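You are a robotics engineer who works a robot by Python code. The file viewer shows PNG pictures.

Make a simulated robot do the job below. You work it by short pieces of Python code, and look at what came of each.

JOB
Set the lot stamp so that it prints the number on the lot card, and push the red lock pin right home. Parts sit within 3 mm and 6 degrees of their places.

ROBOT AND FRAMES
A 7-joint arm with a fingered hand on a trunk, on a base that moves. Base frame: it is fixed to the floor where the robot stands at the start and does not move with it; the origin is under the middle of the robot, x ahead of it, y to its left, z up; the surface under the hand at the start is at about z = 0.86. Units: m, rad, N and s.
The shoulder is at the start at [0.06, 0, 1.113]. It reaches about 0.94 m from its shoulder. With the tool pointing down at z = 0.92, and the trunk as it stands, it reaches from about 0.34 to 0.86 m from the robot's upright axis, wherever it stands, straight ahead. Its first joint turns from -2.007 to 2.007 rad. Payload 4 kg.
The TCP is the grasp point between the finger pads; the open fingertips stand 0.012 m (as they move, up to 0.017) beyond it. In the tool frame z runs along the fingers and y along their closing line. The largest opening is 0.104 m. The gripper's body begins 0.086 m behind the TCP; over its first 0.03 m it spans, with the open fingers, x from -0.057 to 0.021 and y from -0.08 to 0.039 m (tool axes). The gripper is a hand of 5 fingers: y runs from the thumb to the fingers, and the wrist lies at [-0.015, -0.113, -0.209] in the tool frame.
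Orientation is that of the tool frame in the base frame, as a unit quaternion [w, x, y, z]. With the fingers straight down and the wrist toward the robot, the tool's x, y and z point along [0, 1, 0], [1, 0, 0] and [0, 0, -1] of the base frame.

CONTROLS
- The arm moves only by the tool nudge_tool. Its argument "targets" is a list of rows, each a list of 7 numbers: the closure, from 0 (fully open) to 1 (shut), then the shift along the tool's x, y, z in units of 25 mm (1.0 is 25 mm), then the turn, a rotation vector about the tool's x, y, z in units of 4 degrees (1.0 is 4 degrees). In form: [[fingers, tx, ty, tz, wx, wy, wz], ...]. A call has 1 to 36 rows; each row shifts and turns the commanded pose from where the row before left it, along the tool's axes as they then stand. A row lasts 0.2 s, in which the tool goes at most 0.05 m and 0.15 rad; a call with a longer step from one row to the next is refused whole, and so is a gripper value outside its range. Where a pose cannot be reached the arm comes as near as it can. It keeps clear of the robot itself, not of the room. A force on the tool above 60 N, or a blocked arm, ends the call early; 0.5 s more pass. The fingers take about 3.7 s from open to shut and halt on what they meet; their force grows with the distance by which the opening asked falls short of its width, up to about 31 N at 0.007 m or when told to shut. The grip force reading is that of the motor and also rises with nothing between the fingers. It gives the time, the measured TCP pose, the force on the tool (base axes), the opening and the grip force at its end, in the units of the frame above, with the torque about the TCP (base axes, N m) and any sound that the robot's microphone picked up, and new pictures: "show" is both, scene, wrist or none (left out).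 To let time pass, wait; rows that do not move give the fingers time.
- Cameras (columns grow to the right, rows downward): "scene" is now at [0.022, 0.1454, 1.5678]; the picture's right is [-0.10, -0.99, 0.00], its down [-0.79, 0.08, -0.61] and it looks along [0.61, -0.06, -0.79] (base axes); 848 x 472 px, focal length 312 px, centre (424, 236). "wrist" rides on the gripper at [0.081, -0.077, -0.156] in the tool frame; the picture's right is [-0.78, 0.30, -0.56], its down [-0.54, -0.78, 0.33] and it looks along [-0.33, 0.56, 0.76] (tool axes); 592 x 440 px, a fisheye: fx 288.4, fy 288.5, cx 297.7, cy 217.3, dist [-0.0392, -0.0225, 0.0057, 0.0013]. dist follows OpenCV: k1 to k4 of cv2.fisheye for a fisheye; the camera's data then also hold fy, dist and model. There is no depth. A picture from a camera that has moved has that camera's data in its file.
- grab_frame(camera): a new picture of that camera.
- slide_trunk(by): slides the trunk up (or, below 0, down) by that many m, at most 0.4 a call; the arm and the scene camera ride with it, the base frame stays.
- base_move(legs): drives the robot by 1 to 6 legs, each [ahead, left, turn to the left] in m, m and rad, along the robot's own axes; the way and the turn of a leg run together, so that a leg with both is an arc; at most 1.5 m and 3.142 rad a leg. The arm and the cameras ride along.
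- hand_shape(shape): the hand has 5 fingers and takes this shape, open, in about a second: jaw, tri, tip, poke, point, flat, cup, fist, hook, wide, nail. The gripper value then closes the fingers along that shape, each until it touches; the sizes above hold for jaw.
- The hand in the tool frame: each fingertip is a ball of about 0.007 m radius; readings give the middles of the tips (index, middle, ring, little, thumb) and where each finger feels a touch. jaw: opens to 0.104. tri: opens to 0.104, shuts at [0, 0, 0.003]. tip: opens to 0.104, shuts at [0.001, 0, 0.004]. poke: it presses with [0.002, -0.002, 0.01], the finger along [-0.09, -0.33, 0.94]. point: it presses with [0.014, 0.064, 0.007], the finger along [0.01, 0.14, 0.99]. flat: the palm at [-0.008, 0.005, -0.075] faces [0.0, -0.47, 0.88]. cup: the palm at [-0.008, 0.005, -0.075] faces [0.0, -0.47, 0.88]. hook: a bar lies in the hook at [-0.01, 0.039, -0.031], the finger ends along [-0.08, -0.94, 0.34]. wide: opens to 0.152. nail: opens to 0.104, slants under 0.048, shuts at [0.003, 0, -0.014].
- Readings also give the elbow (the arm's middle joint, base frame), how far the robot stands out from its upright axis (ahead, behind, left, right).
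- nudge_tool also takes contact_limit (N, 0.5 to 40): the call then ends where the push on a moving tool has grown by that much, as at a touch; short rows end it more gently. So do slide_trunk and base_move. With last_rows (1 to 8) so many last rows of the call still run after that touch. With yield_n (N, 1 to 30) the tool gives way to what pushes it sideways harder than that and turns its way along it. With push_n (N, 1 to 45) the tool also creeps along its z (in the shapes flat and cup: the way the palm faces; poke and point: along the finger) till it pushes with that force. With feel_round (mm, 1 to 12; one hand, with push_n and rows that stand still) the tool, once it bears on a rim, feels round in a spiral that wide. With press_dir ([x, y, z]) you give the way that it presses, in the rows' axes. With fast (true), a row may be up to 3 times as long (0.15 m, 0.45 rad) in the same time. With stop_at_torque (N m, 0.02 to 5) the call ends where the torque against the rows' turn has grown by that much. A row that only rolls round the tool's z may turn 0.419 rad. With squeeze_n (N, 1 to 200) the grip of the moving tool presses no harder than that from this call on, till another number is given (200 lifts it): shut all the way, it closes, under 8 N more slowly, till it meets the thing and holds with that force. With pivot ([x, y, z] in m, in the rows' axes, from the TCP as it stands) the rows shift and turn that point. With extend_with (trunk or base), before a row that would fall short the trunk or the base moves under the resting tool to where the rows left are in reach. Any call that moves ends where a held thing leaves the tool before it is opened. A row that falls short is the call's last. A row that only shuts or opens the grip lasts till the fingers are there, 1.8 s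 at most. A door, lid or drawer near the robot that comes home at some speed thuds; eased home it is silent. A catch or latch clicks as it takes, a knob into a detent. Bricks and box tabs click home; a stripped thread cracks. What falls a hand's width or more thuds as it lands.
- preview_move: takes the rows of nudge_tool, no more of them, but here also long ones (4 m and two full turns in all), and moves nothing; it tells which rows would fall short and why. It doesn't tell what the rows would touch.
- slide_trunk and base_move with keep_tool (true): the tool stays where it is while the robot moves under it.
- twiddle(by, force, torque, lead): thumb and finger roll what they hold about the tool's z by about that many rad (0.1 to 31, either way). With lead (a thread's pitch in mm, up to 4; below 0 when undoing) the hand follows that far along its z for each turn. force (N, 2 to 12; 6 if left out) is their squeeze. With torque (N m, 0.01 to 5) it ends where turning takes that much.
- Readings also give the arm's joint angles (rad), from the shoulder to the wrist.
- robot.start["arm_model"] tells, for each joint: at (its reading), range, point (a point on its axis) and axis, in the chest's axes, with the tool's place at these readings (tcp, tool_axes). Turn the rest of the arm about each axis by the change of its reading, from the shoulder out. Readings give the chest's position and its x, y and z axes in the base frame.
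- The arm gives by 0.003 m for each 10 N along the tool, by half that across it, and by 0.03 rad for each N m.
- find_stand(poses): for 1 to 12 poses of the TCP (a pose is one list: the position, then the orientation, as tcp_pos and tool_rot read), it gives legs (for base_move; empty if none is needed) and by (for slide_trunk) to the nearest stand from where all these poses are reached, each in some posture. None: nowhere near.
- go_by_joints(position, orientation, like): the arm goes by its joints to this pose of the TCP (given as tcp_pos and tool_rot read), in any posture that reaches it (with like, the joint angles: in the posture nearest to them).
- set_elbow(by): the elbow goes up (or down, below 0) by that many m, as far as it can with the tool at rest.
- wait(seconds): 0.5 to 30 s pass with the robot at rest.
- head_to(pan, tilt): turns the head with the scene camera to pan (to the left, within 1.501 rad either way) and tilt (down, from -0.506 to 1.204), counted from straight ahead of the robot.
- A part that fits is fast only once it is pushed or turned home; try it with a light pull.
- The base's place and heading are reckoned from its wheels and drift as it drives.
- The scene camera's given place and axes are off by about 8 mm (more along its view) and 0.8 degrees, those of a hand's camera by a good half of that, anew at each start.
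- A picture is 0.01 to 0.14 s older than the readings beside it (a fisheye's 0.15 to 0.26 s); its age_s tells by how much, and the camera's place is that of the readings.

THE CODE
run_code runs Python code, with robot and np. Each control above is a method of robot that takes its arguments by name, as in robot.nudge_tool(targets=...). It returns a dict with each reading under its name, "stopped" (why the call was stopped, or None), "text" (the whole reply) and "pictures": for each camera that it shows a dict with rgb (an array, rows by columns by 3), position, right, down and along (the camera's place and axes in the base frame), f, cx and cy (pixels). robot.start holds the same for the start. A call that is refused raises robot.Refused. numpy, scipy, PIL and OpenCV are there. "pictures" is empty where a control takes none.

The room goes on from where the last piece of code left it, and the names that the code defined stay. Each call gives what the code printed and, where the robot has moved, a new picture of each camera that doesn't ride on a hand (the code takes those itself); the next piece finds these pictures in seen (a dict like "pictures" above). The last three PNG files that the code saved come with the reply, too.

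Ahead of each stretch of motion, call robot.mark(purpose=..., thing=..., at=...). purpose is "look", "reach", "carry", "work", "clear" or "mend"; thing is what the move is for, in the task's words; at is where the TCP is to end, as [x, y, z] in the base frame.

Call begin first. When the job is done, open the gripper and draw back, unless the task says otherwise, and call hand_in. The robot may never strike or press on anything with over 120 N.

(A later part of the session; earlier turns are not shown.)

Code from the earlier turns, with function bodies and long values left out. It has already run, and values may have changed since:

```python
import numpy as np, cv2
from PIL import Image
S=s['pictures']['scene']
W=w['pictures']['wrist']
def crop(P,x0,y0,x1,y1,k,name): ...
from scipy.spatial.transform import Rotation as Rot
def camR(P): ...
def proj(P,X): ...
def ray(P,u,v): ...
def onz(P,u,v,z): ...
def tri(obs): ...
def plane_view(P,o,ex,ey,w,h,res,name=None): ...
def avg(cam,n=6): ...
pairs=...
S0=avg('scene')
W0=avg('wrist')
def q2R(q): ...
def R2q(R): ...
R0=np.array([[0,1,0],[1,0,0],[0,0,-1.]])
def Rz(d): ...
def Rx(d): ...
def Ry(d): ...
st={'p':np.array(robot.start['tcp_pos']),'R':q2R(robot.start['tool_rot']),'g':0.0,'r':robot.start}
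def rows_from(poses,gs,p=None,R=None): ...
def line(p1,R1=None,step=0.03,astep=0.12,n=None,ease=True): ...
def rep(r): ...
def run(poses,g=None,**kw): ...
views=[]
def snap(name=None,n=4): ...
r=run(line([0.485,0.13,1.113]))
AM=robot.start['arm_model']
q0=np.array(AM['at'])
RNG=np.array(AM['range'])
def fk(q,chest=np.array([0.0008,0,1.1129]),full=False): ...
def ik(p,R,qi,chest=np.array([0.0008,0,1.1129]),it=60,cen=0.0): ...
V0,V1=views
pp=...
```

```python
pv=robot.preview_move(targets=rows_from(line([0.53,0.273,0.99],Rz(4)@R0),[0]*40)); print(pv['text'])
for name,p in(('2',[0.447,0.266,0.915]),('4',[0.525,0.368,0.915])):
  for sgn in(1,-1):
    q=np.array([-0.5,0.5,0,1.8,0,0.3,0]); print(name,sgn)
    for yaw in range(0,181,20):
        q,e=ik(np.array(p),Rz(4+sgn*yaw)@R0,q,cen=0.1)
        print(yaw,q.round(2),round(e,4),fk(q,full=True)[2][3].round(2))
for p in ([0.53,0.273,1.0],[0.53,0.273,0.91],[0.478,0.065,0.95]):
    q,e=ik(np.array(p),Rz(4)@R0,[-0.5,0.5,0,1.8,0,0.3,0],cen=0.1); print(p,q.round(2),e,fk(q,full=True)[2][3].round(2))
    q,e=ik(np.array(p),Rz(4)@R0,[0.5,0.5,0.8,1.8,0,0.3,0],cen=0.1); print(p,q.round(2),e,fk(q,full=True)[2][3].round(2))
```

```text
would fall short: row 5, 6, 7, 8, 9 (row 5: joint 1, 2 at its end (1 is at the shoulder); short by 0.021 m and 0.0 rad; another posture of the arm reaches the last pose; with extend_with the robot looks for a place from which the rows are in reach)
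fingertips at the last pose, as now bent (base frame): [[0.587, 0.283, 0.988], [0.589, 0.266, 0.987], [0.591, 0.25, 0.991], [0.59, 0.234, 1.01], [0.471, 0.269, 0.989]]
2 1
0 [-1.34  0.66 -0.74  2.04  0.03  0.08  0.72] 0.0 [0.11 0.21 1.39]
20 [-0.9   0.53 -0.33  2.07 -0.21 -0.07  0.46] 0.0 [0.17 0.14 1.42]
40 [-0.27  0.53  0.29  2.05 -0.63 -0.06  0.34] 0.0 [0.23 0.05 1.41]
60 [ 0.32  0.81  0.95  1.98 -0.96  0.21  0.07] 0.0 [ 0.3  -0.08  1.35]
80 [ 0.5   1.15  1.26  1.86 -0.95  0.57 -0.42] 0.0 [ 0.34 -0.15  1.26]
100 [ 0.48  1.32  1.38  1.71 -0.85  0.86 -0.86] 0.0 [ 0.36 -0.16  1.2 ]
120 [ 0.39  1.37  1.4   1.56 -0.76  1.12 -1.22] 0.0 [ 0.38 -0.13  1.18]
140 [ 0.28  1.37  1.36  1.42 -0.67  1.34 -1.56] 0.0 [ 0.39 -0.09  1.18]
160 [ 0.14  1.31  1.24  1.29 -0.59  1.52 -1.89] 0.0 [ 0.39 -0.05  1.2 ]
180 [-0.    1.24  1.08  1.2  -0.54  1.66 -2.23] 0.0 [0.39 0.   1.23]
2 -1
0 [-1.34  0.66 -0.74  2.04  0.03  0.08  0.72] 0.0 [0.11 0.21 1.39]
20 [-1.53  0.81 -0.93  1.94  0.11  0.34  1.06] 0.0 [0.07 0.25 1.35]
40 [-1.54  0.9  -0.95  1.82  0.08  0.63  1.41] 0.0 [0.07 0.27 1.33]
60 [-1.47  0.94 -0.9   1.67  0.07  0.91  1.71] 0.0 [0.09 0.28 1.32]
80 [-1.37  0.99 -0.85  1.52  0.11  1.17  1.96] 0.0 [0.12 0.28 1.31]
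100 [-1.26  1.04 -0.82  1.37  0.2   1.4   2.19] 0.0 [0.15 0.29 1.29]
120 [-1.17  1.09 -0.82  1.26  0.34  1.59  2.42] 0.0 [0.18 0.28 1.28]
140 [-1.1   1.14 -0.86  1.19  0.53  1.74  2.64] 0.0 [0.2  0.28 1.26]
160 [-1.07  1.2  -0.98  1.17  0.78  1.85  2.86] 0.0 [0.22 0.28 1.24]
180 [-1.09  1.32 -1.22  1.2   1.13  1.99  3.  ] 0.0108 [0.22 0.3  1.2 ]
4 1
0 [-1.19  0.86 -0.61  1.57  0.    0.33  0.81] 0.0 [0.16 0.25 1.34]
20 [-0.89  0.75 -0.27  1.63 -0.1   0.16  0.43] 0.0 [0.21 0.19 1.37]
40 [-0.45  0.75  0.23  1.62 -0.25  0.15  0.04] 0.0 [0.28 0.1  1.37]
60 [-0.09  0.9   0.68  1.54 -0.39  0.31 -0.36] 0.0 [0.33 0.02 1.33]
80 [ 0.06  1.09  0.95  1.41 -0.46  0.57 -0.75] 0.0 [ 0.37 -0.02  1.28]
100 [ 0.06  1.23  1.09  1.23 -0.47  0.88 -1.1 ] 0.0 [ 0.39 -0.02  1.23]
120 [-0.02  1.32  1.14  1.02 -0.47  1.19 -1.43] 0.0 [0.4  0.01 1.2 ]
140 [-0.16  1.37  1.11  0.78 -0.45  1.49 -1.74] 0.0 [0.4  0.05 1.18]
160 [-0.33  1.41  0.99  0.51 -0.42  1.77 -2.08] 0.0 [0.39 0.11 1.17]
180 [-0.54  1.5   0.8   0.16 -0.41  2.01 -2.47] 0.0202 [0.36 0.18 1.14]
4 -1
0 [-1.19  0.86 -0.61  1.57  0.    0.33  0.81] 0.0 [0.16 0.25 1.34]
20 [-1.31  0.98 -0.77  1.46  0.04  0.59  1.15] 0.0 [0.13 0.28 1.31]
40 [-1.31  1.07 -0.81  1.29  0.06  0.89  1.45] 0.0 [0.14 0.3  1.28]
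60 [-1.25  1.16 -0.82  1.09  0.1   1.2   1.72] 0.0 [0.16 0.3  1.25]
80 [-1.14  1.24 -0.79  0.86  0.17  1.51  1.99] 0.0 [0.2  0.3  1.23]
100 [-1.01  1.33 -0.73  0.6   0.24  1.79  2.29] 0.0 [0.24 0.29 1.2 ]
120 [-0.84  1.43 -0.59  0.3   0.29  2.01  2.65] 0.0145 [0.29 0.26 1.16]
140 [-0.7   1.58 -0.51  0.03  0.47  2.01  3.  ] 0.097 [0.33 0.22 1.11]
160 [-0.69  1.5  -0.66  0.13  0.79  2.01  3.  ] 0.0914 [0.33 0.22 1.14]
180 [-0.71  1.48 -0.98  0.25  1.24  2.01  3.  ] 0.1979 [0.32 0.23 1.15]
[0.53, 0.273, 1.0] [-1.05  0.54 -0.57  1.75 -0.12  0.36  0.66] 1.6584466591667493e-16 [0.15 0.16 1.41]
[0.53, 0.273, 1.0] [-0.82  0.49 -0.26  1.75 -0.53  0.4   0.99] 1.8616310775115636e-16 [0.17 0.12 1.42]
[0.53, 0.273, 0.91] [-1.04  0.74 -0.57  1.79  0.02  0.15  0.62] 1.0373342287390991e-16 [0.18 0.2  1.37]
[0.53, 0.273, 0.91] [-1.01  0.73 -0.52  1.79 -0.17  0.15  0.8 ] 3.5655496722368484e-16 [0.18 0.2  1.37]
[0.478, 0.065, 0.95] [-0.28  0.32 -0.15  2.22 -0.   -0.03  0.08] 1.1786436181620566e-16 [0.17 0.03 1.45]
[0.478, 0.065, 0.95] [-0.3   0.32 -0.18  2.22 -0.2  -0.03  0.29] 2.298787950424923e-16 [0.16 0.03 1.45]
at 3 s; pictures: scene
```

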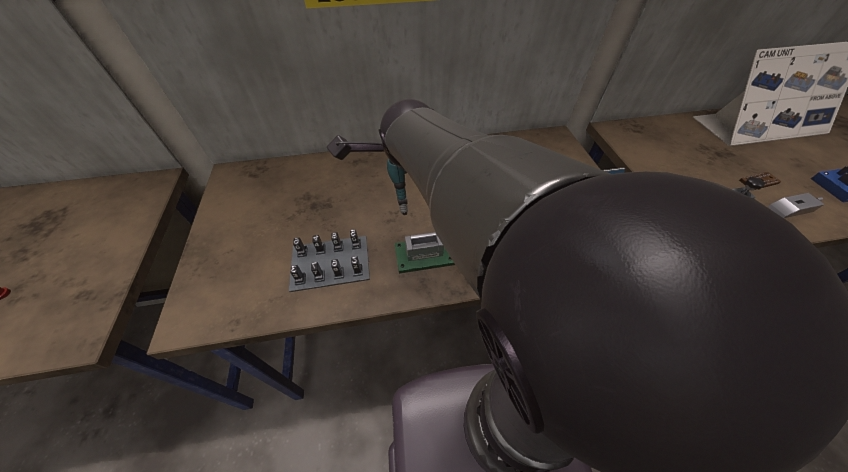

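```python
def cropg(P,x0,y0,x1,y1,k,name,gam=1.0):
    a=(255*(P['rgb']/255.)**gam).astype(np.uint8)
    Image.fromarray(a).crop((x0,y0,x1,y1)).resize((int((x1-x0)*k),int((y1-y0)*k)),Image.BICUBIC).save(name)
cropg(V1,240,290,450,440,6,'a.png',0.8)
cropg(V0,200,220,380,320,8,'b.png',0.8)
cropg(S0,680,30,848,160,8,'c.png',0.8)
```

```text
at 3 s; pictures: a.png, b.png, c.png
```

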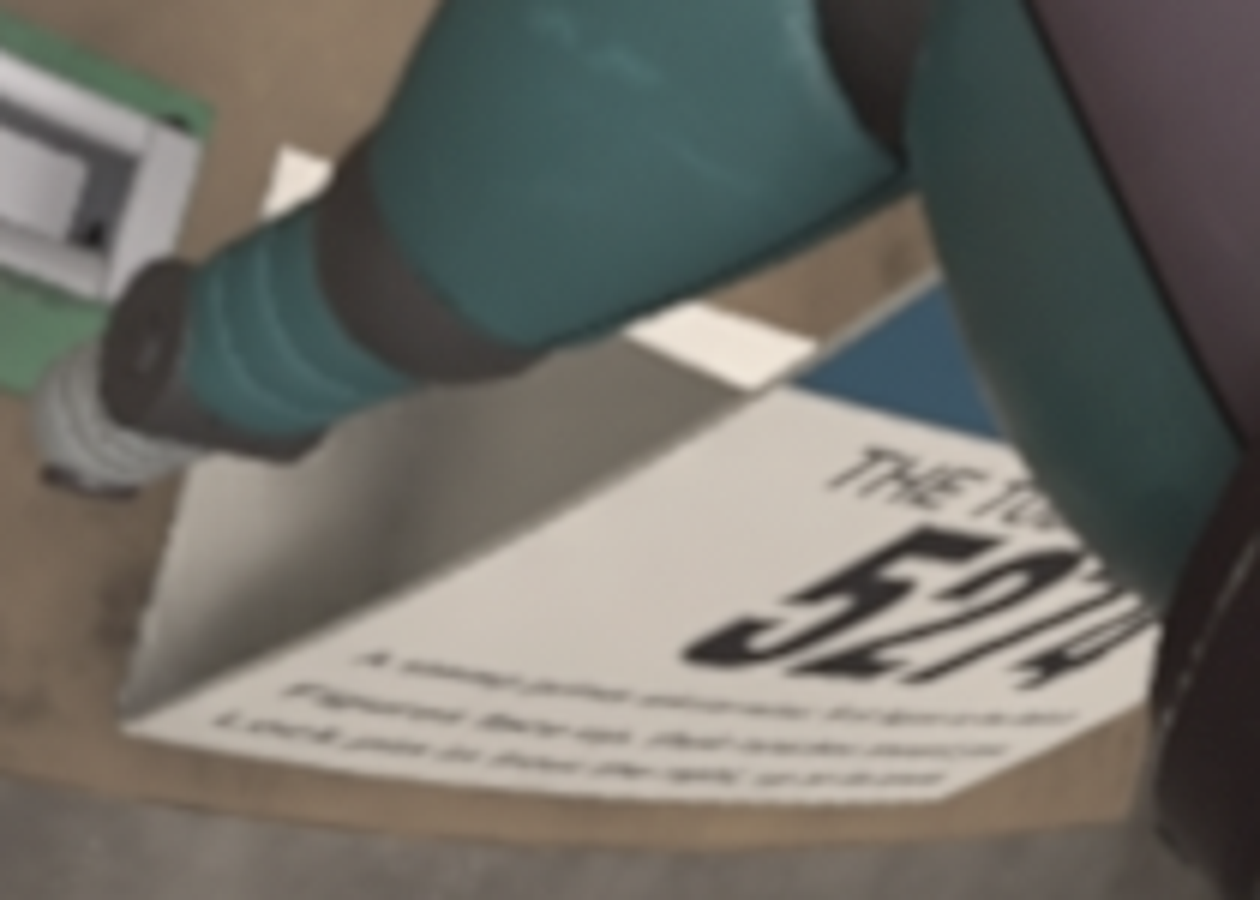

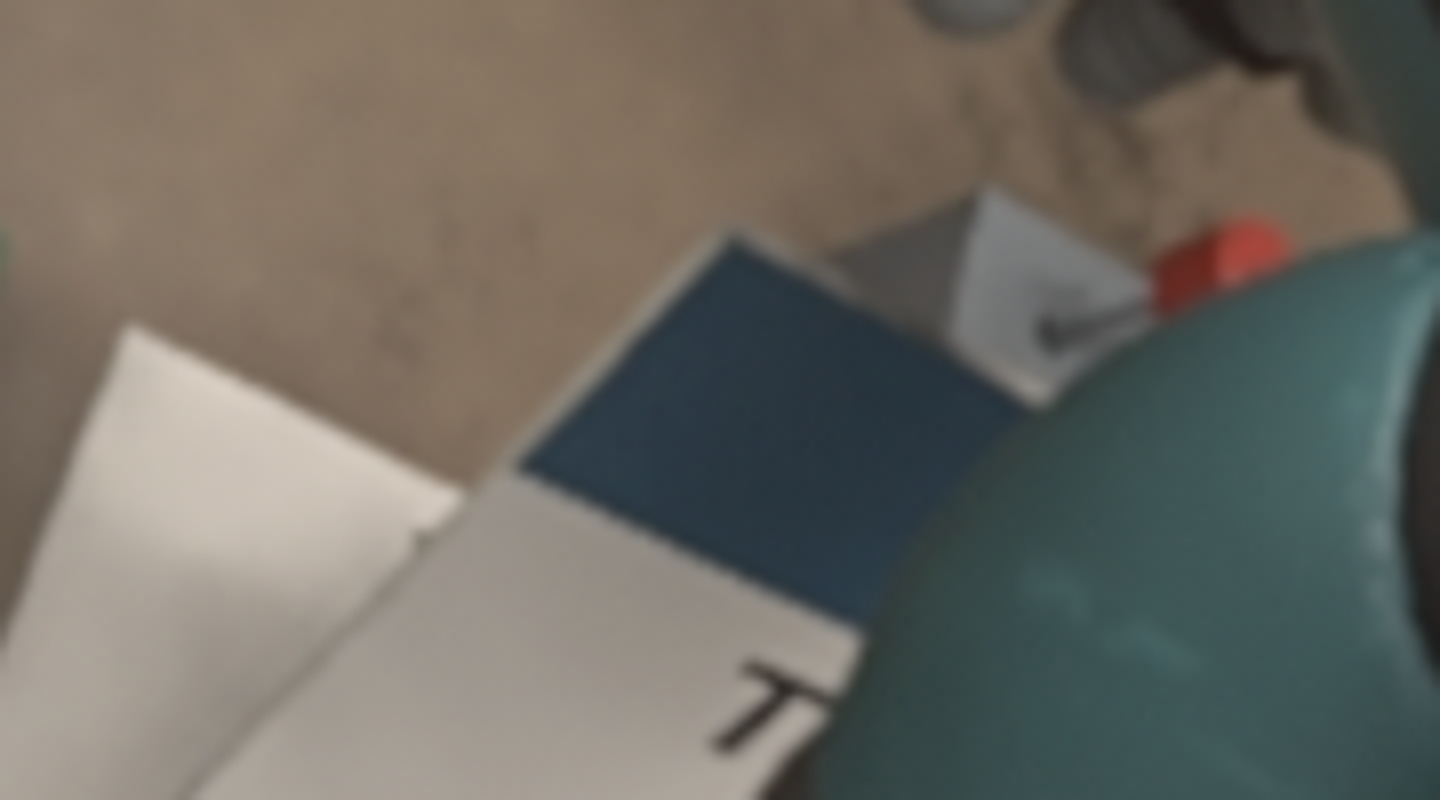

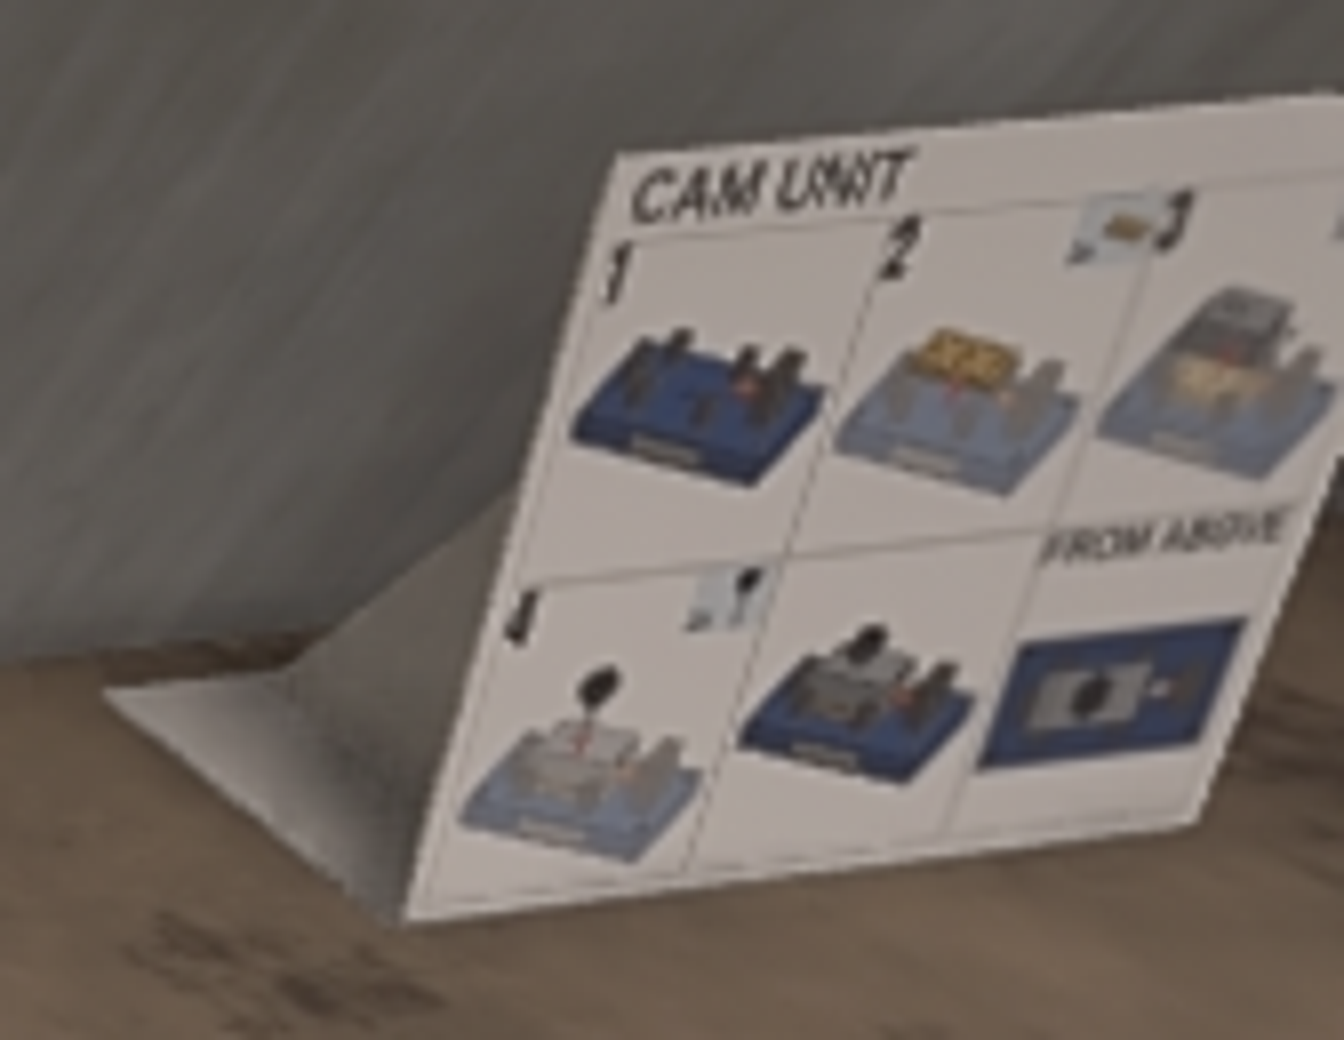

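```python
def sync(r):
    rep(r); st['p']=np.array(r['tcp_pos']); st['R']=q2R(r['tool_rot'])
robot.mark(purpose='reach',thing='type slug 5',at=[0.533,0.273,0.91])
r=robot.base_move(legs=[[0.035,0.14,0]]); sync(r); print(r['text'])
P=snap('a.png')
ch=np.array(r['chest position']); qa=np.array(r['joint angles'])
for seed in ([-0.3,0.3,0,2,0,0.2,0.3],[0.3,0.3,0.5,2,0,0.2,0.3],[0.0,0.3,0.3,2,0,0.2,0.3]):
    qb,e=ik(np.array([0.53,0.273,1.03]),Rz(3)@R0,seed,ch); print(qb.round(2),e)
    print([fk(qa+(qb-qa)*t,ch)[0].round(3).tolist() for t in np.linspace(0,1,6)])
pv=robot.preview_move(targets=rows_from(line([0.533,0.273,0.91],Rz(3)@R0),[0]*40)); print(pv['text'])
```

```text
{'t': 4.4, 'stopped': None, 'tcp_pos': [0.5204, 0.2722, 1.1132], 'tool_rot': [0.0, 0.707, 0.708, -0.001], 'ft_force': [0.7, 0.0, -0.5], 'wrist_torque': [0.04, 0.0, 0.0], 'opening': 0.1036, 'grasp_force': 0.1, 'joint angles': [1.445, -0.173, 1.686, 1.95, -0.014, 0.548, 0.307]}
t: 4.4
tcp_pos: [0.5204, 0.2722, 1.1132]
tool_rot: [0.0, 0.707, 0.708, -0.001]
ft_force: [0.7, 0.0, -0.5]
wrist_torque: [0.04, 0.0, 0.0]
opening: 0.1036
grasp_force: 0.1
shape: jaw
fingertips: [[0.0056, 0.0584, 0.0029], [-0.0107, 0.0586, 0.0046], [-0.0281, 0.0586, -0.0003], [-0.0427, 0.0574, -0.0189], [0.0002, -0.0597, 0.0021]]
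joint angles: [1.445, -0.173, 1.686, 1.95, -0.014, 0.548, 0.307]
elbow: [0.0862, 0.2039, 1.4588]
trunk travel left (down, up): [-0.692, 0.298]
robot x, y, heading: [0.0323, 0.139, 0.004]
stands out: [0.561, 0.276, 0.276, 0.276]
chest position: [0.0359, 0.1416, 1.1129]
chest axes: [[1.0, 0.0018, -0.0008], [-0.0018, 1.0, -0.0013], [0.0008, 0.0013, 1.0]]
head pan, tilt: [-0.103, 0.909]
view 2
[-0.67  0.2  -0.37  2.05 -0.32  0.29  0.56] 2.354481030490253e-06
[[0.52, 0.27, 1.115], [0.523, 0.269, 1.136], [0.528, 0.269, 1.129], [0.531, 0.27, 1.099], [0.531, 0.273, 1.06], [0.53, 0.273, 1.03]]
[-0.34  0.19 -0.01  2.05 -0.56  0.32  0.76] 3.536148908489339e-06
[[0.52, 0.27, 1.115], [0.524, 0.267, 1.133], [0.528, 0.265, 1.128], [0.532, 0.266, 1.103], [0.533, 0.27, 1.067], [0.53, 0.273, 1.03]]
[-0.49  0.2  -0.17  2.05 -0.46  0.31  0.68] 1.237430842397547e-07
[[0.52, 0.27, 1.115], [0.524, 0.268, 1.134], [0.528, 0.266, 1.129], [0.532, 0.268, 1.102], [0.532, 0.271, 1.064], [0.53, 0.273, 1.03]]
would fall short: row 5, 6, 7, 8, 9, 10 (row 5: joint 1, 2 at its end (1 is at the shoulder); short by 0.01 m and 0.0 rad; another posture of the arm reaches the last pose; with extend_with the robot looks for a place from which the rows are in reach)
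fingertips at the last pose, as now bent (base frame): [[0.59, 0.282, 0.907], [0.592, 0.265, 0.906], [0.593, 0.248, 0.91], [0.592, 0.233, 0.929], [0.474, 0.27, 0.908]]
at 4 s; pictures: scene, a.png
```

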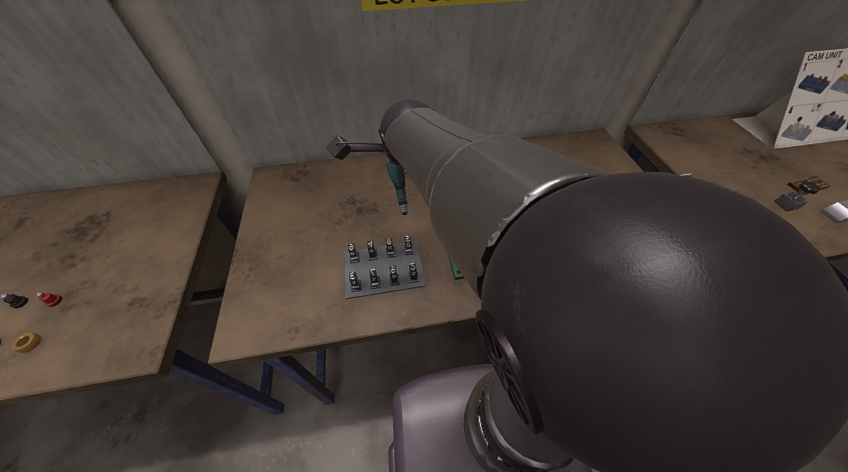

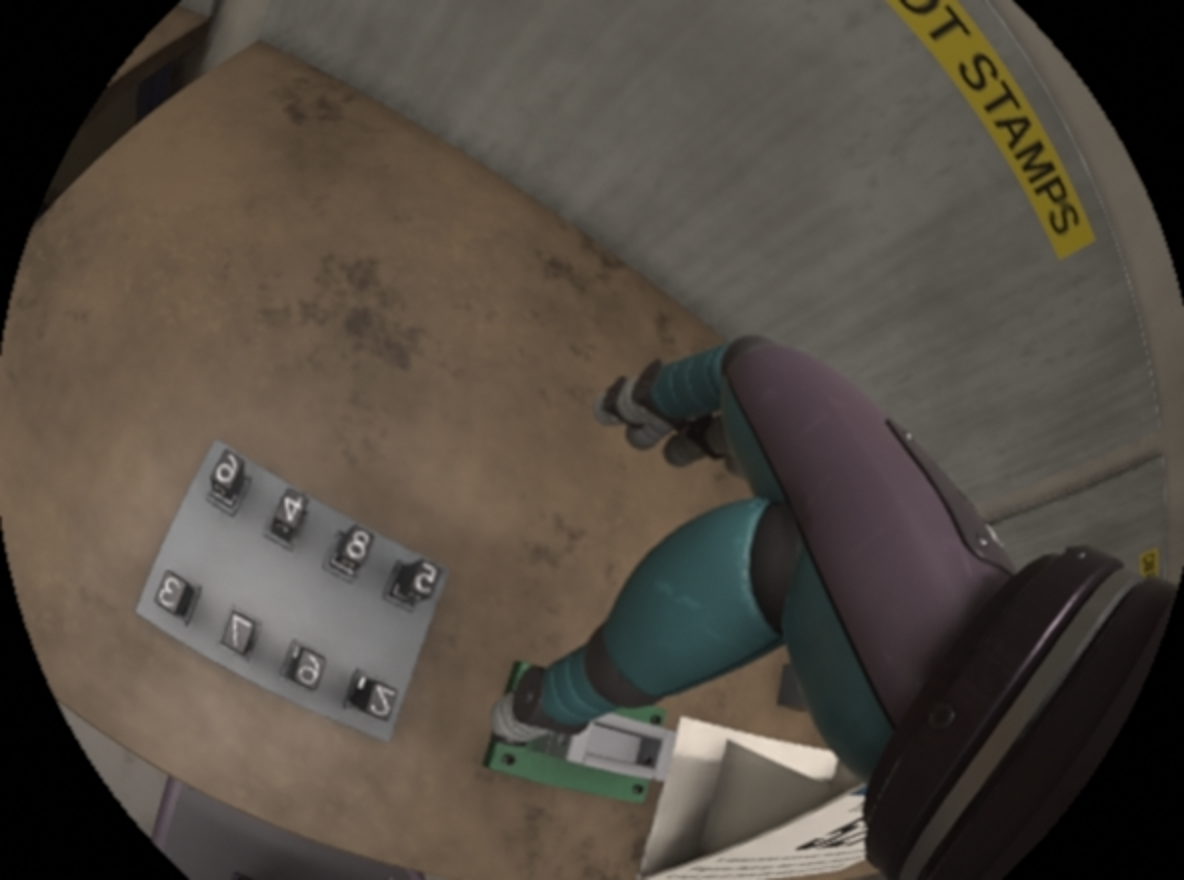

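```python
r=robot.hand_shape(shape='tip'); rep(r); print(r['fingertips'])
qb,e=ik(np.array([0.531,0.273,1.02]),Rz(3)@R0,[-0.34,0.19,-0.01,2.05,-0.56,0.32,0.76],ch)
r=robot.go_by_joints(position=[0.531,0.273,1.02],orientation=R2q(Rz(3)@R0),like=list(map(float,qb))); sync(r); print(r['text'])
P=snap('a.png')
plane_view(P,[0.6,0.48,0.92],[0,-1,0],[-1,0,0],0.5,0.22,0.00035,'b.png');
```

```text
{'t': 5.3, 'stopped': None, 'tcp_pos': [0.5204, 0.272, 1.1134], 'tool_rot': [0.0, 0.707, 0.708, -0.001], 'ft_force': [-0.7, 0.0, 0.1], 'wrist_torque': [0.0, 0.02, 0.05], 'opening': 0.1034, 'grasp_force': 0.0, 'joint angles': [1.443, -0.171, 1.684, 1.951, -0.014, 0.548, 0.307]}
[[-0.0007, 0.0575, 0.0026], [-0.0091, -0.0039, -0.042], [-0.0251, -0.0078, -0.0497], [-0.0363, -0.0084, -0.056], [0.0002, -0.0597, 0.0021]]
{'t': 9.2, 'stopped': None, 'tcp_pos': [0.5314, 0.2732, 1.02], 'tool_rot': [-0.001, 0.688, 0.726, 0.0], 'ft_force': [0.3, -0.2, -0.2], 'wrist_torque': [0.03, 0.0, -0.02], 'opening': 0.104, 'grasp_force': 0.1, 'joint angles': [-0.347, 0.206, -0.026, 2.059, -0.569, 0.293, 0.773]}
t: 9.2
tcp_pos: [0.5314, 0.2732, 1.02]
tool_rot: [-0.001, 0.688, 0.726, 0.0]
ft_force: [0.3, -0.2, -0.2]
wrist_torque: [0.03, 0.0, -0.02]
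opening: 0.104
grasp_force: 0.1
shape: tip
fingertips: [[-0.0002, 0.0577, 0.0023], [-0.0087, -0.0037, -0.0465], [-0.0253, -0.0069, -0.0543], [-0.0375, -0.0093, -0.0616], [-0.0001, -0.0601, 0.0022]]
joint angles: [-0.347, 0.206, -0.026, 2.059, -0.569, 0.293, 0.773]
elbow: [0.162, 0.1659, 1.4559]
trunk travel left (down, up): [-0.692, 0.298]
robot x, y, heading: [0.0324, 0.1392, 0.004]
stands out: [0.563, 0.276, 0.276, 0.276]
chest position: [0.0362, 0.1415, 1.1125]
chest axes: [[1.0, 0.0018, -0.001], [-0.0018, 1.0, -0.001], [0.001, 0.001, 1.0]]
head pan, tilt: [-0.105, 0.909]
view 3
at 9 s; pictures: scene, a.png, b.png
```

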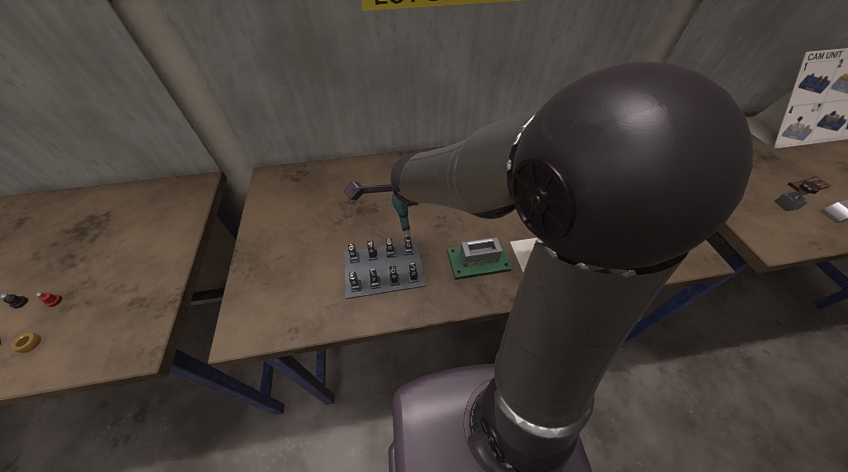

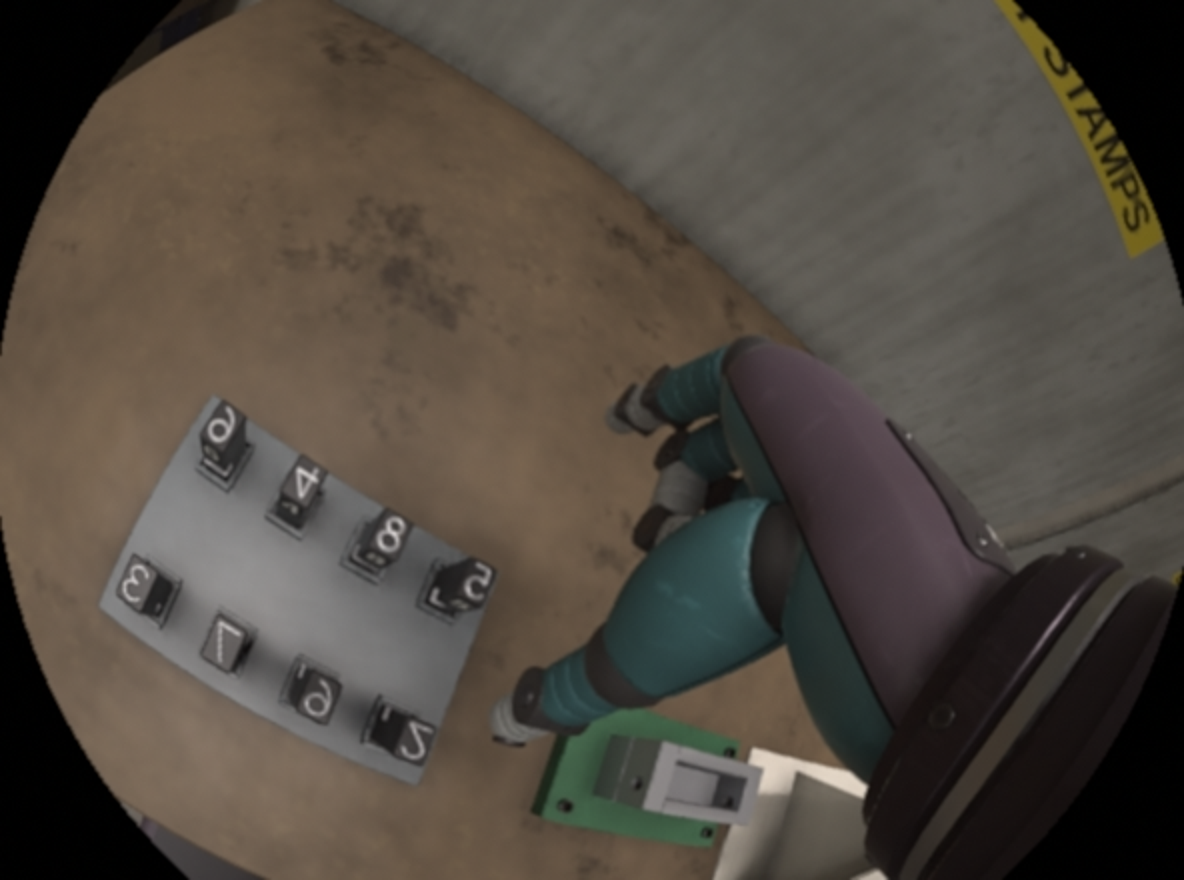

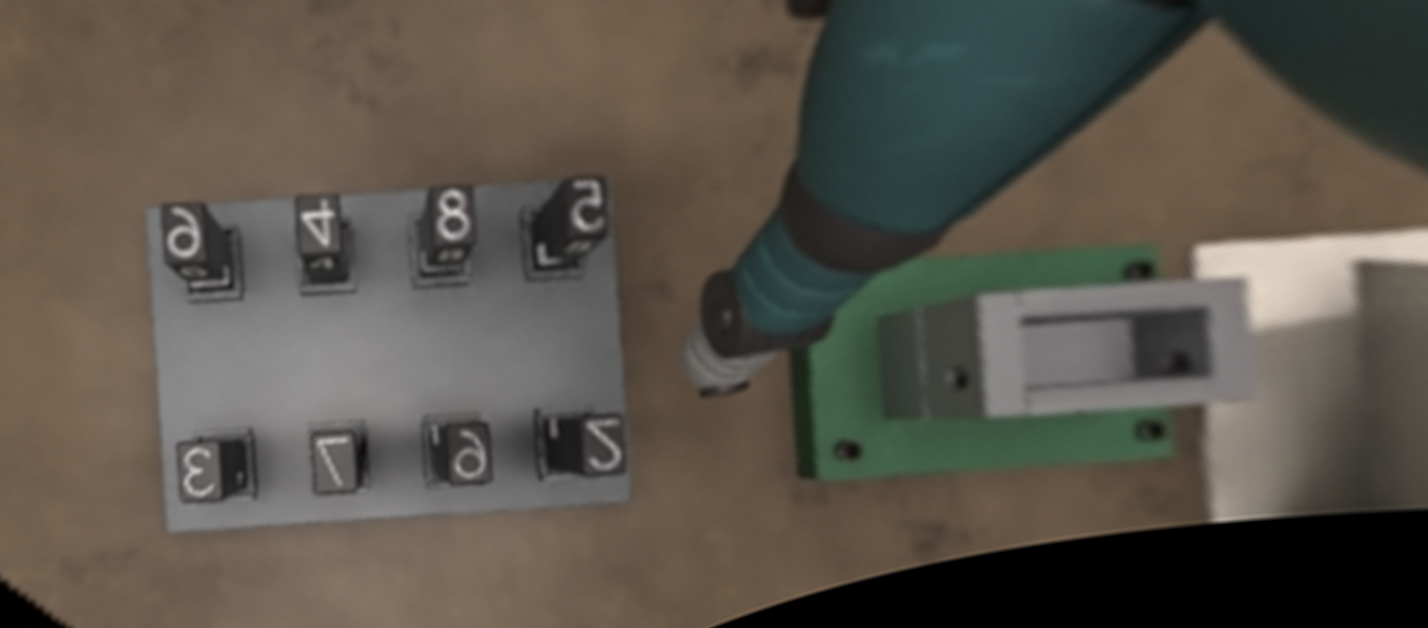

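```python
st['R']=Rz(3)@R0; st['p']=np.array([0.531,0.273,1.02])
ps=line([0.527,0.274,0.945],n=9)
r=run(ps,g=0.6); print(r['fingertips'])
P=snap('a.png')
cropg(P,200,210,340,330,9,'b.png',0.8)
for V in views:
    print((V['Rt'].T@(V['position']-V['tcp'])).round(4), Rot.from_matrix(V['Rt'].T@camR(V)).as_rotvec().round(4))
```

```text
{'t': 11.5, 'stopped': None, 'tcp_pos': [0.5273, 0.2743, 0.9455], 'tool_rot': [-0.001, 0.688, 0.726, 0.0], 'ft_force': [0.1, 0.8, 0.5], 'wrist_torque': [0.01, -0.02, 0.01], 'opening': 0.0422, 'grasp_force': 0.1, 'joint angles': [-0.707, 0.41, -0.426, 2.126, -0.812, 0.026, 1.121]}
  extra {"joints allow a turn about the tool's z of": [3.316, -0.175]}
  off mm [0.3 0.3 0.5] deg [0.08 0.08 0.08]
[[-0.0005, 0.0264, 0.004], [-0.0087, -0.0037, -0.0465], [-0.0253, -0.0069, -0.0543], [-0.0375, -0.0093, -0.0616], [-0.0002, -0.0283, 0.0016]]
view 4
[ 0.084  -0.0769 -0.1555] [-0.6751  0.6718  2.5064]
[ 0.0803 -0.0795 -0.1545] [-0.6747  0.6717  2.5072]
[ 0.0822 -0.0772 -0.1558] [-0.6748  0.6728  2.5071]
[ 0.0826 -0.078  -0.1542] [-0.674   0.6703  2.5093]
[ 0.0827 -0.077  -0.1541] [-0.6714  0.6689  2.5066]
at 11 s; pictures: scene, a.png, b.png
```

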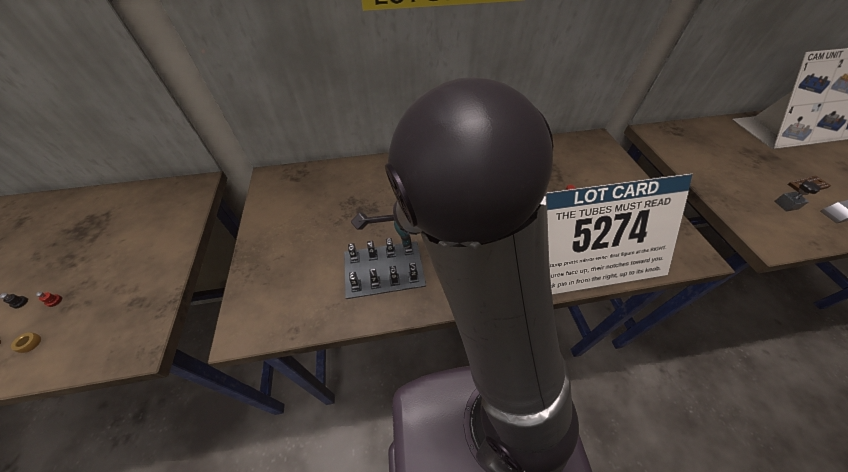

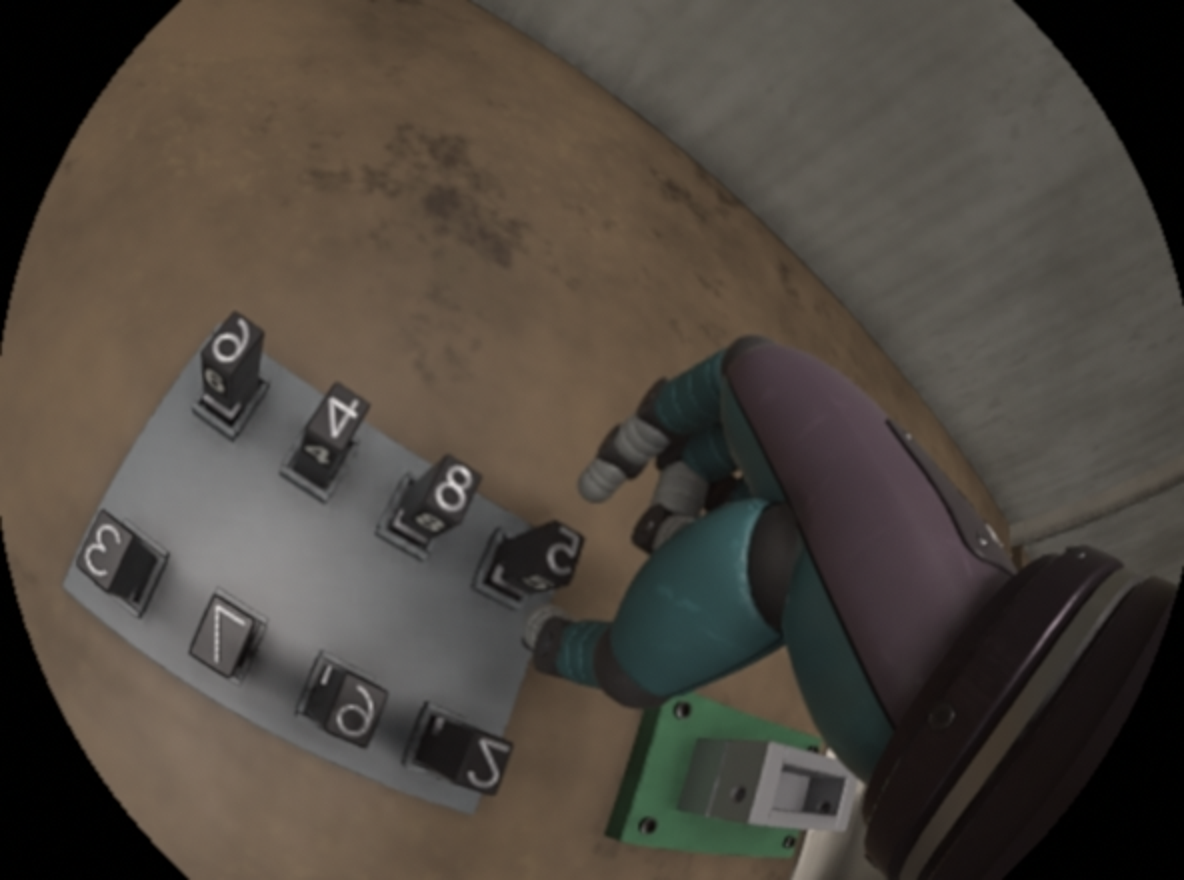

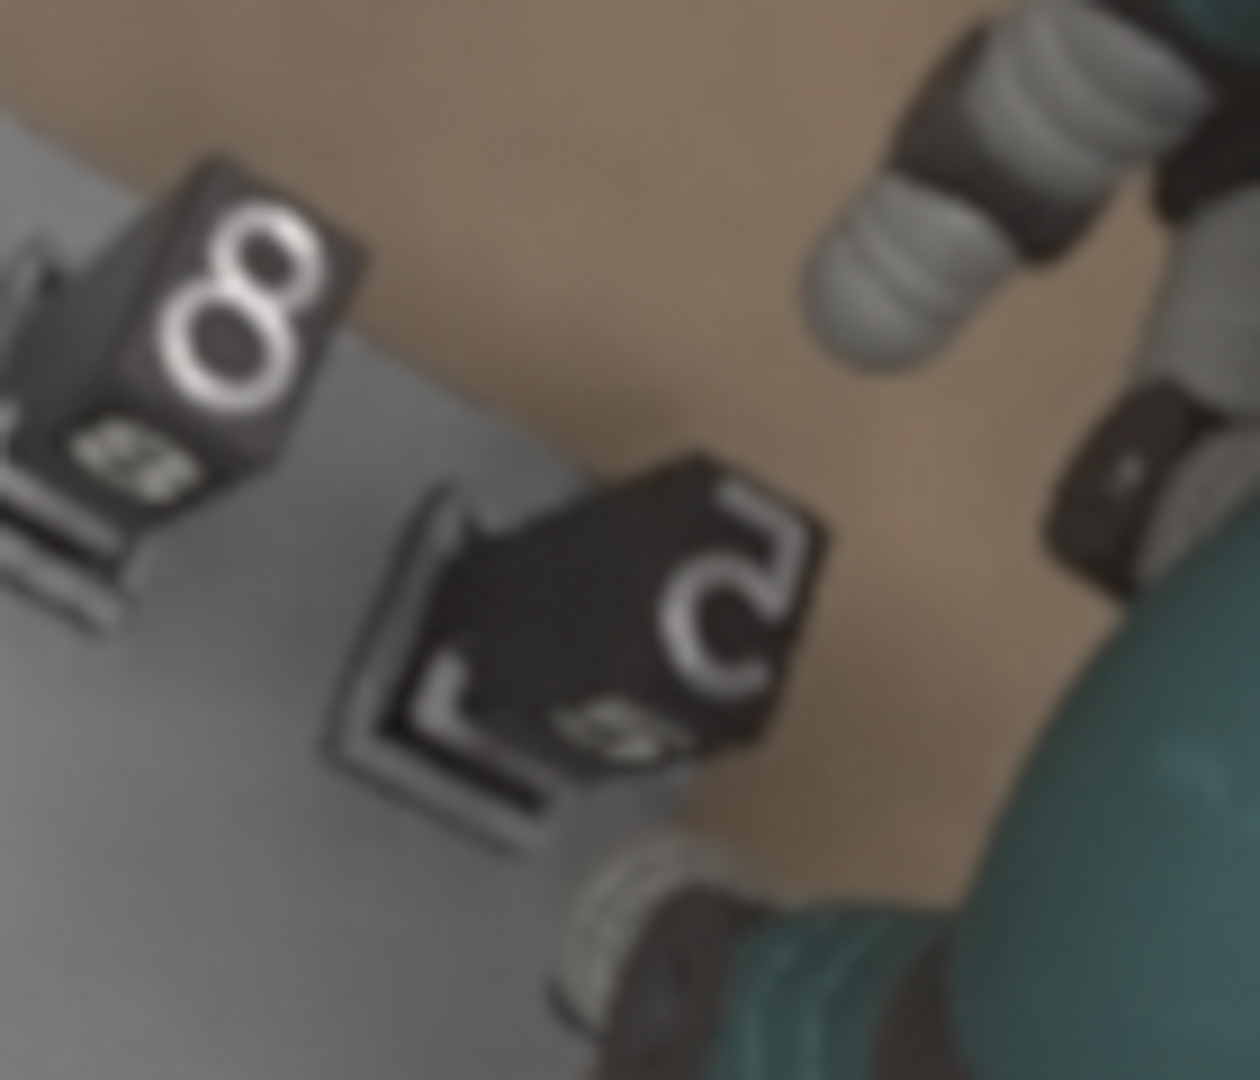

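```python
from scipy.optimize import least_squares
from scipy.sparse import lil_matrix
HE0_t=np.array([0.0822,-0.0777,-0.155]); HE0_R=Rot.from_rotvec([-0.674,0.6711,2.5073]).as_matrix()
HE={'t':HE0_t.copy(),'R':HE0_R.copy()}
def setcam(V,p,R): V['position']=p; V['right'],V['down'],V['along']=R.T
def initcam(V):
    if 'raw' not in V: V['raw']=(V['position'].copy(),camR(V))
    setcam(V,V['tcp']+V['Rt']@HE['t'],V['Rt']@HE['R'])
for V in views: initcam(V)
def gray(im): return cv2.cvtColor(im,cv2.COLOR_RGB2GRAY).astype(np.float32)
def patch(V,X,hw,res):
    n=int(round(hw/res)); i,j=np.meshgrid(np.arange(-n,n+1),np.arange(-n,n+1))
    XX=X+np.stack([-j*res,-i*res,0*i],-1); uv=proj(V,XX).astype(np.float32)
    if 'g' not in V: V['g']=gray(V['rgb'])
    return cv2.remap(V['g'],uv[...,0],uv[...,1],cv2.INTER_CUBIC),uv
handmask=np.zeros((440,592),np.uint8)
cv2.fillPoly(handmask,[(np.array([[575,480],[590,380],[740,325],[900,400],[1010,540],[1184,540],[1184,880],[860,880],[850,780],[790,690],[770,650],[660,715],[520,750],[485,740],[490,690],[520,610],[600,610],[625,520]])/2).astype(np.int32)],1)
yy,xx=np.mgrid[:440,:592]; handmask[np.hypot(xx-297.7,yy-217.3)>290]=1
def match(L,V,srch=0.008):
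    res=L['hw']/25; T,_=patch(views[L['ref']],L['X0'],L['hw'],res) if 'T' not in L else (L['T'],0)
    I,uv=patch(V,L['X'],L['hw']+srch,res)
    _,uv=patch(V,L['X'],L['hw'],res*5)
    if uv.min()<2 or uv[...,0].max()>589 or uv[...,1].max()>437: return None
    if handmask[uv[...,1].astype(int),uv[...,0].astype(int)].any(): return None
    c=cv2.matchTemplate(I,T,cv2.TM_CCOEFF_NORMED); j,i=np.unravel_index(c.argmax(),c.shape)
    if c.max()<0.85 or min(i,j)<1 or max(i,j)>c.shape[0]-2: return None
    di=0.5*(c[j,i-1]-c[j,i+1])/(c[j,i-1]-2*c[j,i]+c[j,i+1]); dj=0.5*(c[j-1,i]-c[j+1,i])/(c[j-1,i]-2*c[j,i]+c[j+1,i])
    m=(c.shape[0]-1)/2
    return proj(V,L['X']+np.array([-(j+dj-m)*res,-(i+di-m)*res,0]))
LM={}
def addlm(name,ref,X,hw,kind=None):
    X=np.array(X,float); LM[name]={'ref':ref,'uv':proj(views[ref],X),'X':X,'hw':hw,'kind':kind,'obs':{},'last':999}
def rematch(idx=None,srch=0.008):
    for k,L in LM.items():
        L['X0']=onz(views[L['ref']],*L['uv'],L['X'][2])
        for i in (range(len(views)) if idx is None else idx):
            if i>L['last']: continue
            m=L['uv'] if i==L['ref'] else match(L,views[i],srch)
            if m is not None: L['obs'][i]=m
            else: L['obs'].pop(i,None)
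V3=views[3]
for nm,(i,j) in {'s6':(185,233),'s4':(319,226),'s8':(451,216),'s5':(585,207),'s3':(199,470),'s7':(335,462),'s9':(470,453),'s2':(602,444)}.items():
    addlm(nm,3,[0.6-j*0.00035,0.48-i*0.00035,0.92],0.009,'slug')
for nm,(u,v) in {'tFL':(100,605),'tFR':(419,783)}.items(): addlm(nm,3,onz(V3,u/2-.5,v/2-.5,0.866),0.010)
for nm,(u,v) in {'hFL':(565,805),'hFR':(707,832)}.items(): addlm(nm,3,onz(V3,u/2-.5,v/2-.5,0.874),0.008)
addlm('hBL',1,onz(views[1],388/2-.5,554/2-.5,0.874),0.008)
addlm('cardB',2,onz(views[2],681/2-.5,716/2-.5,0.863),0.012)
for ref in (2,1,0):
    im=gray(plane_view(views[ref],[0.9,0.6,0.862],[0,-1,0],[-1,0,0],0.8,0.56,0.001)); rgb=plane_view(views[ref],[0.9,0.6,0.862],[0,-1,0],[-1,0,0],0.8,0.56,0.001).astype(int)
    mk=((rgb[...,0]-rgb[...,2]>6)&(rgb[...,1]>rgb[...,2])&(rgb[...,0]>rgb[...,1]+7)&(rgb[...,0]<170)).astype(np.uint8); mk=cv2.erode(cv2.morphologyEx(mk,cv2.MORPH_CLOSE,np.ones((7,7))),np.ones((45,45)))
    for L in LM.values():
        if L['kind']=='table': cv2.circle(mk,(int((0.6-L['X'][1])*1000),int((0.9-L['X'][0])*1000)),22,0,-1)
    pts=cv2.goodFeaturesToTrack(im,45 if ref==2 else 15,0.02,22,mask=mk,blockSize=15)
    for (i,j) in pts[:,0]: addlm('t%d'%len(LM),ref,[0.9-j*.001,0.6-i*.001,0.862],0.018,'table')
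rematch(); print([sum(i in L['obs'] for L in LM.values()) for i in range(len(views))])
tipobs=[]  # (tool point, uv)
def BA(verbose=True):
    ks=[k for k,L in LM.items() if len(L['obs'])>=2]; nv=len(views)
    oi=np.array([(a,i) for a,k in enumerate(ks) for i in LM[k]['obs']]); ouv=np.array([m for k in ks for m in LM[k]['obs'].values()])
    Rc=np.array([camR(V) for V in views]); pc=np.array([V['position'] for V in views]); X0=np.array([LM[k]['X'] for k in ks])
    tb=np.array([LM[k]['kind']=='table' for k in ks]); sl=np.array([LM[k]['kind']=='slug' for k in ks])
    Rt=np.array([V['Rt'] for V in views]); pt=np.array([V['tcp'] for V in views]); praw=np.array([V['raw'][0] for V in views]); Rraw=np.array([V['raw'][1] for V in views])
    pre=np.array([i<2 for i in range(nv)])
    I=dict(views[0]); setcam(I,np.zeros(3),np.eye(3))
    def unpack(x):
        c=x[12:12+6*nv].reshape(nv,6); return HE0_t+x[:3],Rot.from_rotvec(x[3:6]).as_matrix()@HE0_R,pc+c[:,:3],Rot.from_rotvec(c[:,3:]).as_matrix()@Rc,X0+x[12+6*nv:].reshape(-1,3)
    def f(x):
        ht,hR,p,R,X=unpack(x)
        c=np.einsum('ni,nij->nj',X[oi[:,0]]-p[oi[:,1]],R[oi[:,1]]); e=(proj(I,c)-ouv)/0.2
        e=e/np.sqrt(np.sqrt(1+(e**2).sum(1,keepdims=True)/2))
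        Rtool=R@hR.T; ptool=p-Rtool@ht
        B=Rot.from_rotvec([0,0,x[8]]).as_matrix(); ptool=np.where(pre[:,None],ptool@B.T+[x[6],x[7],0],ptool); Rtool=np.where(pre[:,None,None],B@Rtool,Rtool)
        out=[e.ravel(),((ptool-pt)/0.0005).ravel(),(Rot.from_matrix(Rtool@Rt.transpose(0,2,1)).as_rotvec()/0.0015).ravel(),x[:3]/0.004,x[3:6]/0.007,x[6:8]/0.005,x[8:12]/0.01,
             (X[tb,2]-X[tb,2].mean())/0.0002,(X[sl,2]-X[sl,2].mean())/0.0002]
        for tp,uv,s in tipobs: out.append((proj(I,(np.array(tp)-ht)@hR)-uv)/s)
        return np.concatenate(out)
    sol=least_squares(f,np.zeros(12+6*nv+3*len(ks)),x_scale=0.001,max_nfev=15)
    ht,hR,p,R,X=unpack(sol.x); HE['t'],HE['R']=ht,hR
    for V,a,b in zip(views,p,R): setcam(V,a,b)
    for k,a in zip(ks,X): LM[k]['X']=a
    zt=X[tb,2].mean()
    for k,L in LM.items():
        if k not in ks and L['kind']=='table': L['X']=onz(views[L['ref']],*L['uv'],zt)
    if verbose:
        sd=np.sqrt(np.diag(np.linalg.inv(sol.jac.T@sol.jac)))
        print('rms px',0.2*np.sqrt(np.mean(sol.fun[:2*len(oi)]**2)).round(3),'HE',(sol.x[:3]*1000).round(1),np.degrees(sol.x[3:6]).round(2),'sd',(sd[:3]*1000).round(1),np.degrees(sd[3:6]).round(2),'base',sol.x[6:9].round(4),'table',zt.round(4))
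        for i in range(max(2,nv-6),nv):
            Rtool=R[i]@hR.T; print(i,(oi[:,1]==i).sum(),'tool-reading',((p[i]-Rtool@ht-pt[i])*1000).round(1),np.degrees(Rot.from_matrix(Rtool@Rt[i].T).as_rotvec()).round(2))
BA(); rematch(srch=0.004); BA()
for k,L in LM.items():
    if L['kind']!='table': print(k,L['X'].round(4),list(L['obs']))
def toolcam():
    I=dict(views[-1]); setcam(I,HE['t'],HE['R']); return I
def over(V,x0,y0,x1,y1,k,name,polys=(),circles=(),gam=0.75):
    a=(255*(V['rgb']/255.)**gam).astype(np.uint8)
    im=np.array(Image.fromarray(a).crop((x0,y0,x1,y1)).resize(((x1-x0)*k,(y1-y0)*k),Image.BICUBIC))
    f=lambda X:((proj(V,X)+.5-[x0,y0])*k-.5)
    for pl in polys: cv2.polylines(im,[np.round(f(np.array(pl))*16).astype(np.int32)],False,(0,255,0),1,cv2.LINE_AA,4)
    for c,rad in circles:
        d=c-V['position']; d/=np.linalg.norm(d); a=np.cross(d,[0,0,1.]); a/=np.linalg.norm(a); b=np.cross(d,a); t=np.linspace(0,6.284,40)[:,None]
        cv2.polylines(im,[np.round(f(c+rad*(np.cos(t)*a+np.sin(t)*b))*16).astype(np.int32)],False,(255,255,0),1,cv2.LINE_AA,4)
    if name: Image.fromarray(im).save(name)
    return im
def toolpose(V):
    R=camR(V)@HE['R'].T; return V['position']-R@HE['t'],R
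def tipsW(V):
    p,R=toolpose(V); return [p+R@np.array(t) for t in V['tips']]
over(views[4],240,210,340,350,8,'a.png',circles=[(t,0.007) for t in tipsW(views[4])]);
over(views[2],230,170,380,390,5,'b.png',circles=[(t,0.007) for t in tipsW(views[2])]);
```

```text
[56, 60, 62, 46, 40]
rms px 0.10740000000000001 HE [-1.4  2.9  0.2] [-0.12 -0.36  0.23] sd [3.8 3.8 4. ] [0.08 0.08 0.24] base [ 0.0013  0.0023 -0.004 ] table 0.8544
2 57 tool-reading [-0.4 -0.9  0. ] [-0.07 -0.02  0.1 ]
3 45 tool-reading [0.4 0.  0.6] [ 0.1  -0.01 -0.13]
4 40 tool-reading [ 0.1  0.8 -0.4] [-0.05  0.01  0.02]
rms px 0.0806 HE [-1.3  2.8  0.2] [-0.12 -0.38  0.21] sd [3.8 3.8 4. ] [0.08 0.07 0.24] base [ 0.0012  0.0022 -0.0042] table 0.8547
2 57 tool-reading [-0.4 -0.8 -0. ] [-0.07 -0.01  0.1 ]
3 46 tool-reading [0.4 0.  0.6] [ 0.11 -0.02 -0.14]
4 40 tool-reading [ 0.1  0.8 -0.4] [-0.05  0.    0.02]
s6 [0.5243 0.4137 0.9153] [1, 2, 3, 4]
s4 [0.5266 0.3659 0.9153] [1, 2, 3, 4]
s8 [0.5299 0.3187 0.9153] [2, 3, 4]
s5 [0.5329 0.2708 0.9153] [2, 3, 4]
s3 [0.4396 0.4092 0.9154] [1, 2, 3, 4]
s7 [0.4422 0.3607 0.9153] [1, 2, 3, 4]
s9 [0.4414 0.3155 0.92  ] [3]
s2 [0.448  0.2652 0.9153] [0, 2, 3]
tFL [0.412  0.4338 0.8634] [1, 2, 3, 4]
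tFR [0.4243 0.2337 0.8593] [3, 4]
hFL [0.4457 0.1478 0.8725] [0, 1, 3, 4]
hFR [0.4535 0.021  0.8728] [2, 3, 4]
hBL [0.5115 0.152  0.8741] [0, 1]
cardB [ 0.5345 -0.0165  0.8575] [0, 2, 3]
at 11 s; pictures: a.png, b.png
```

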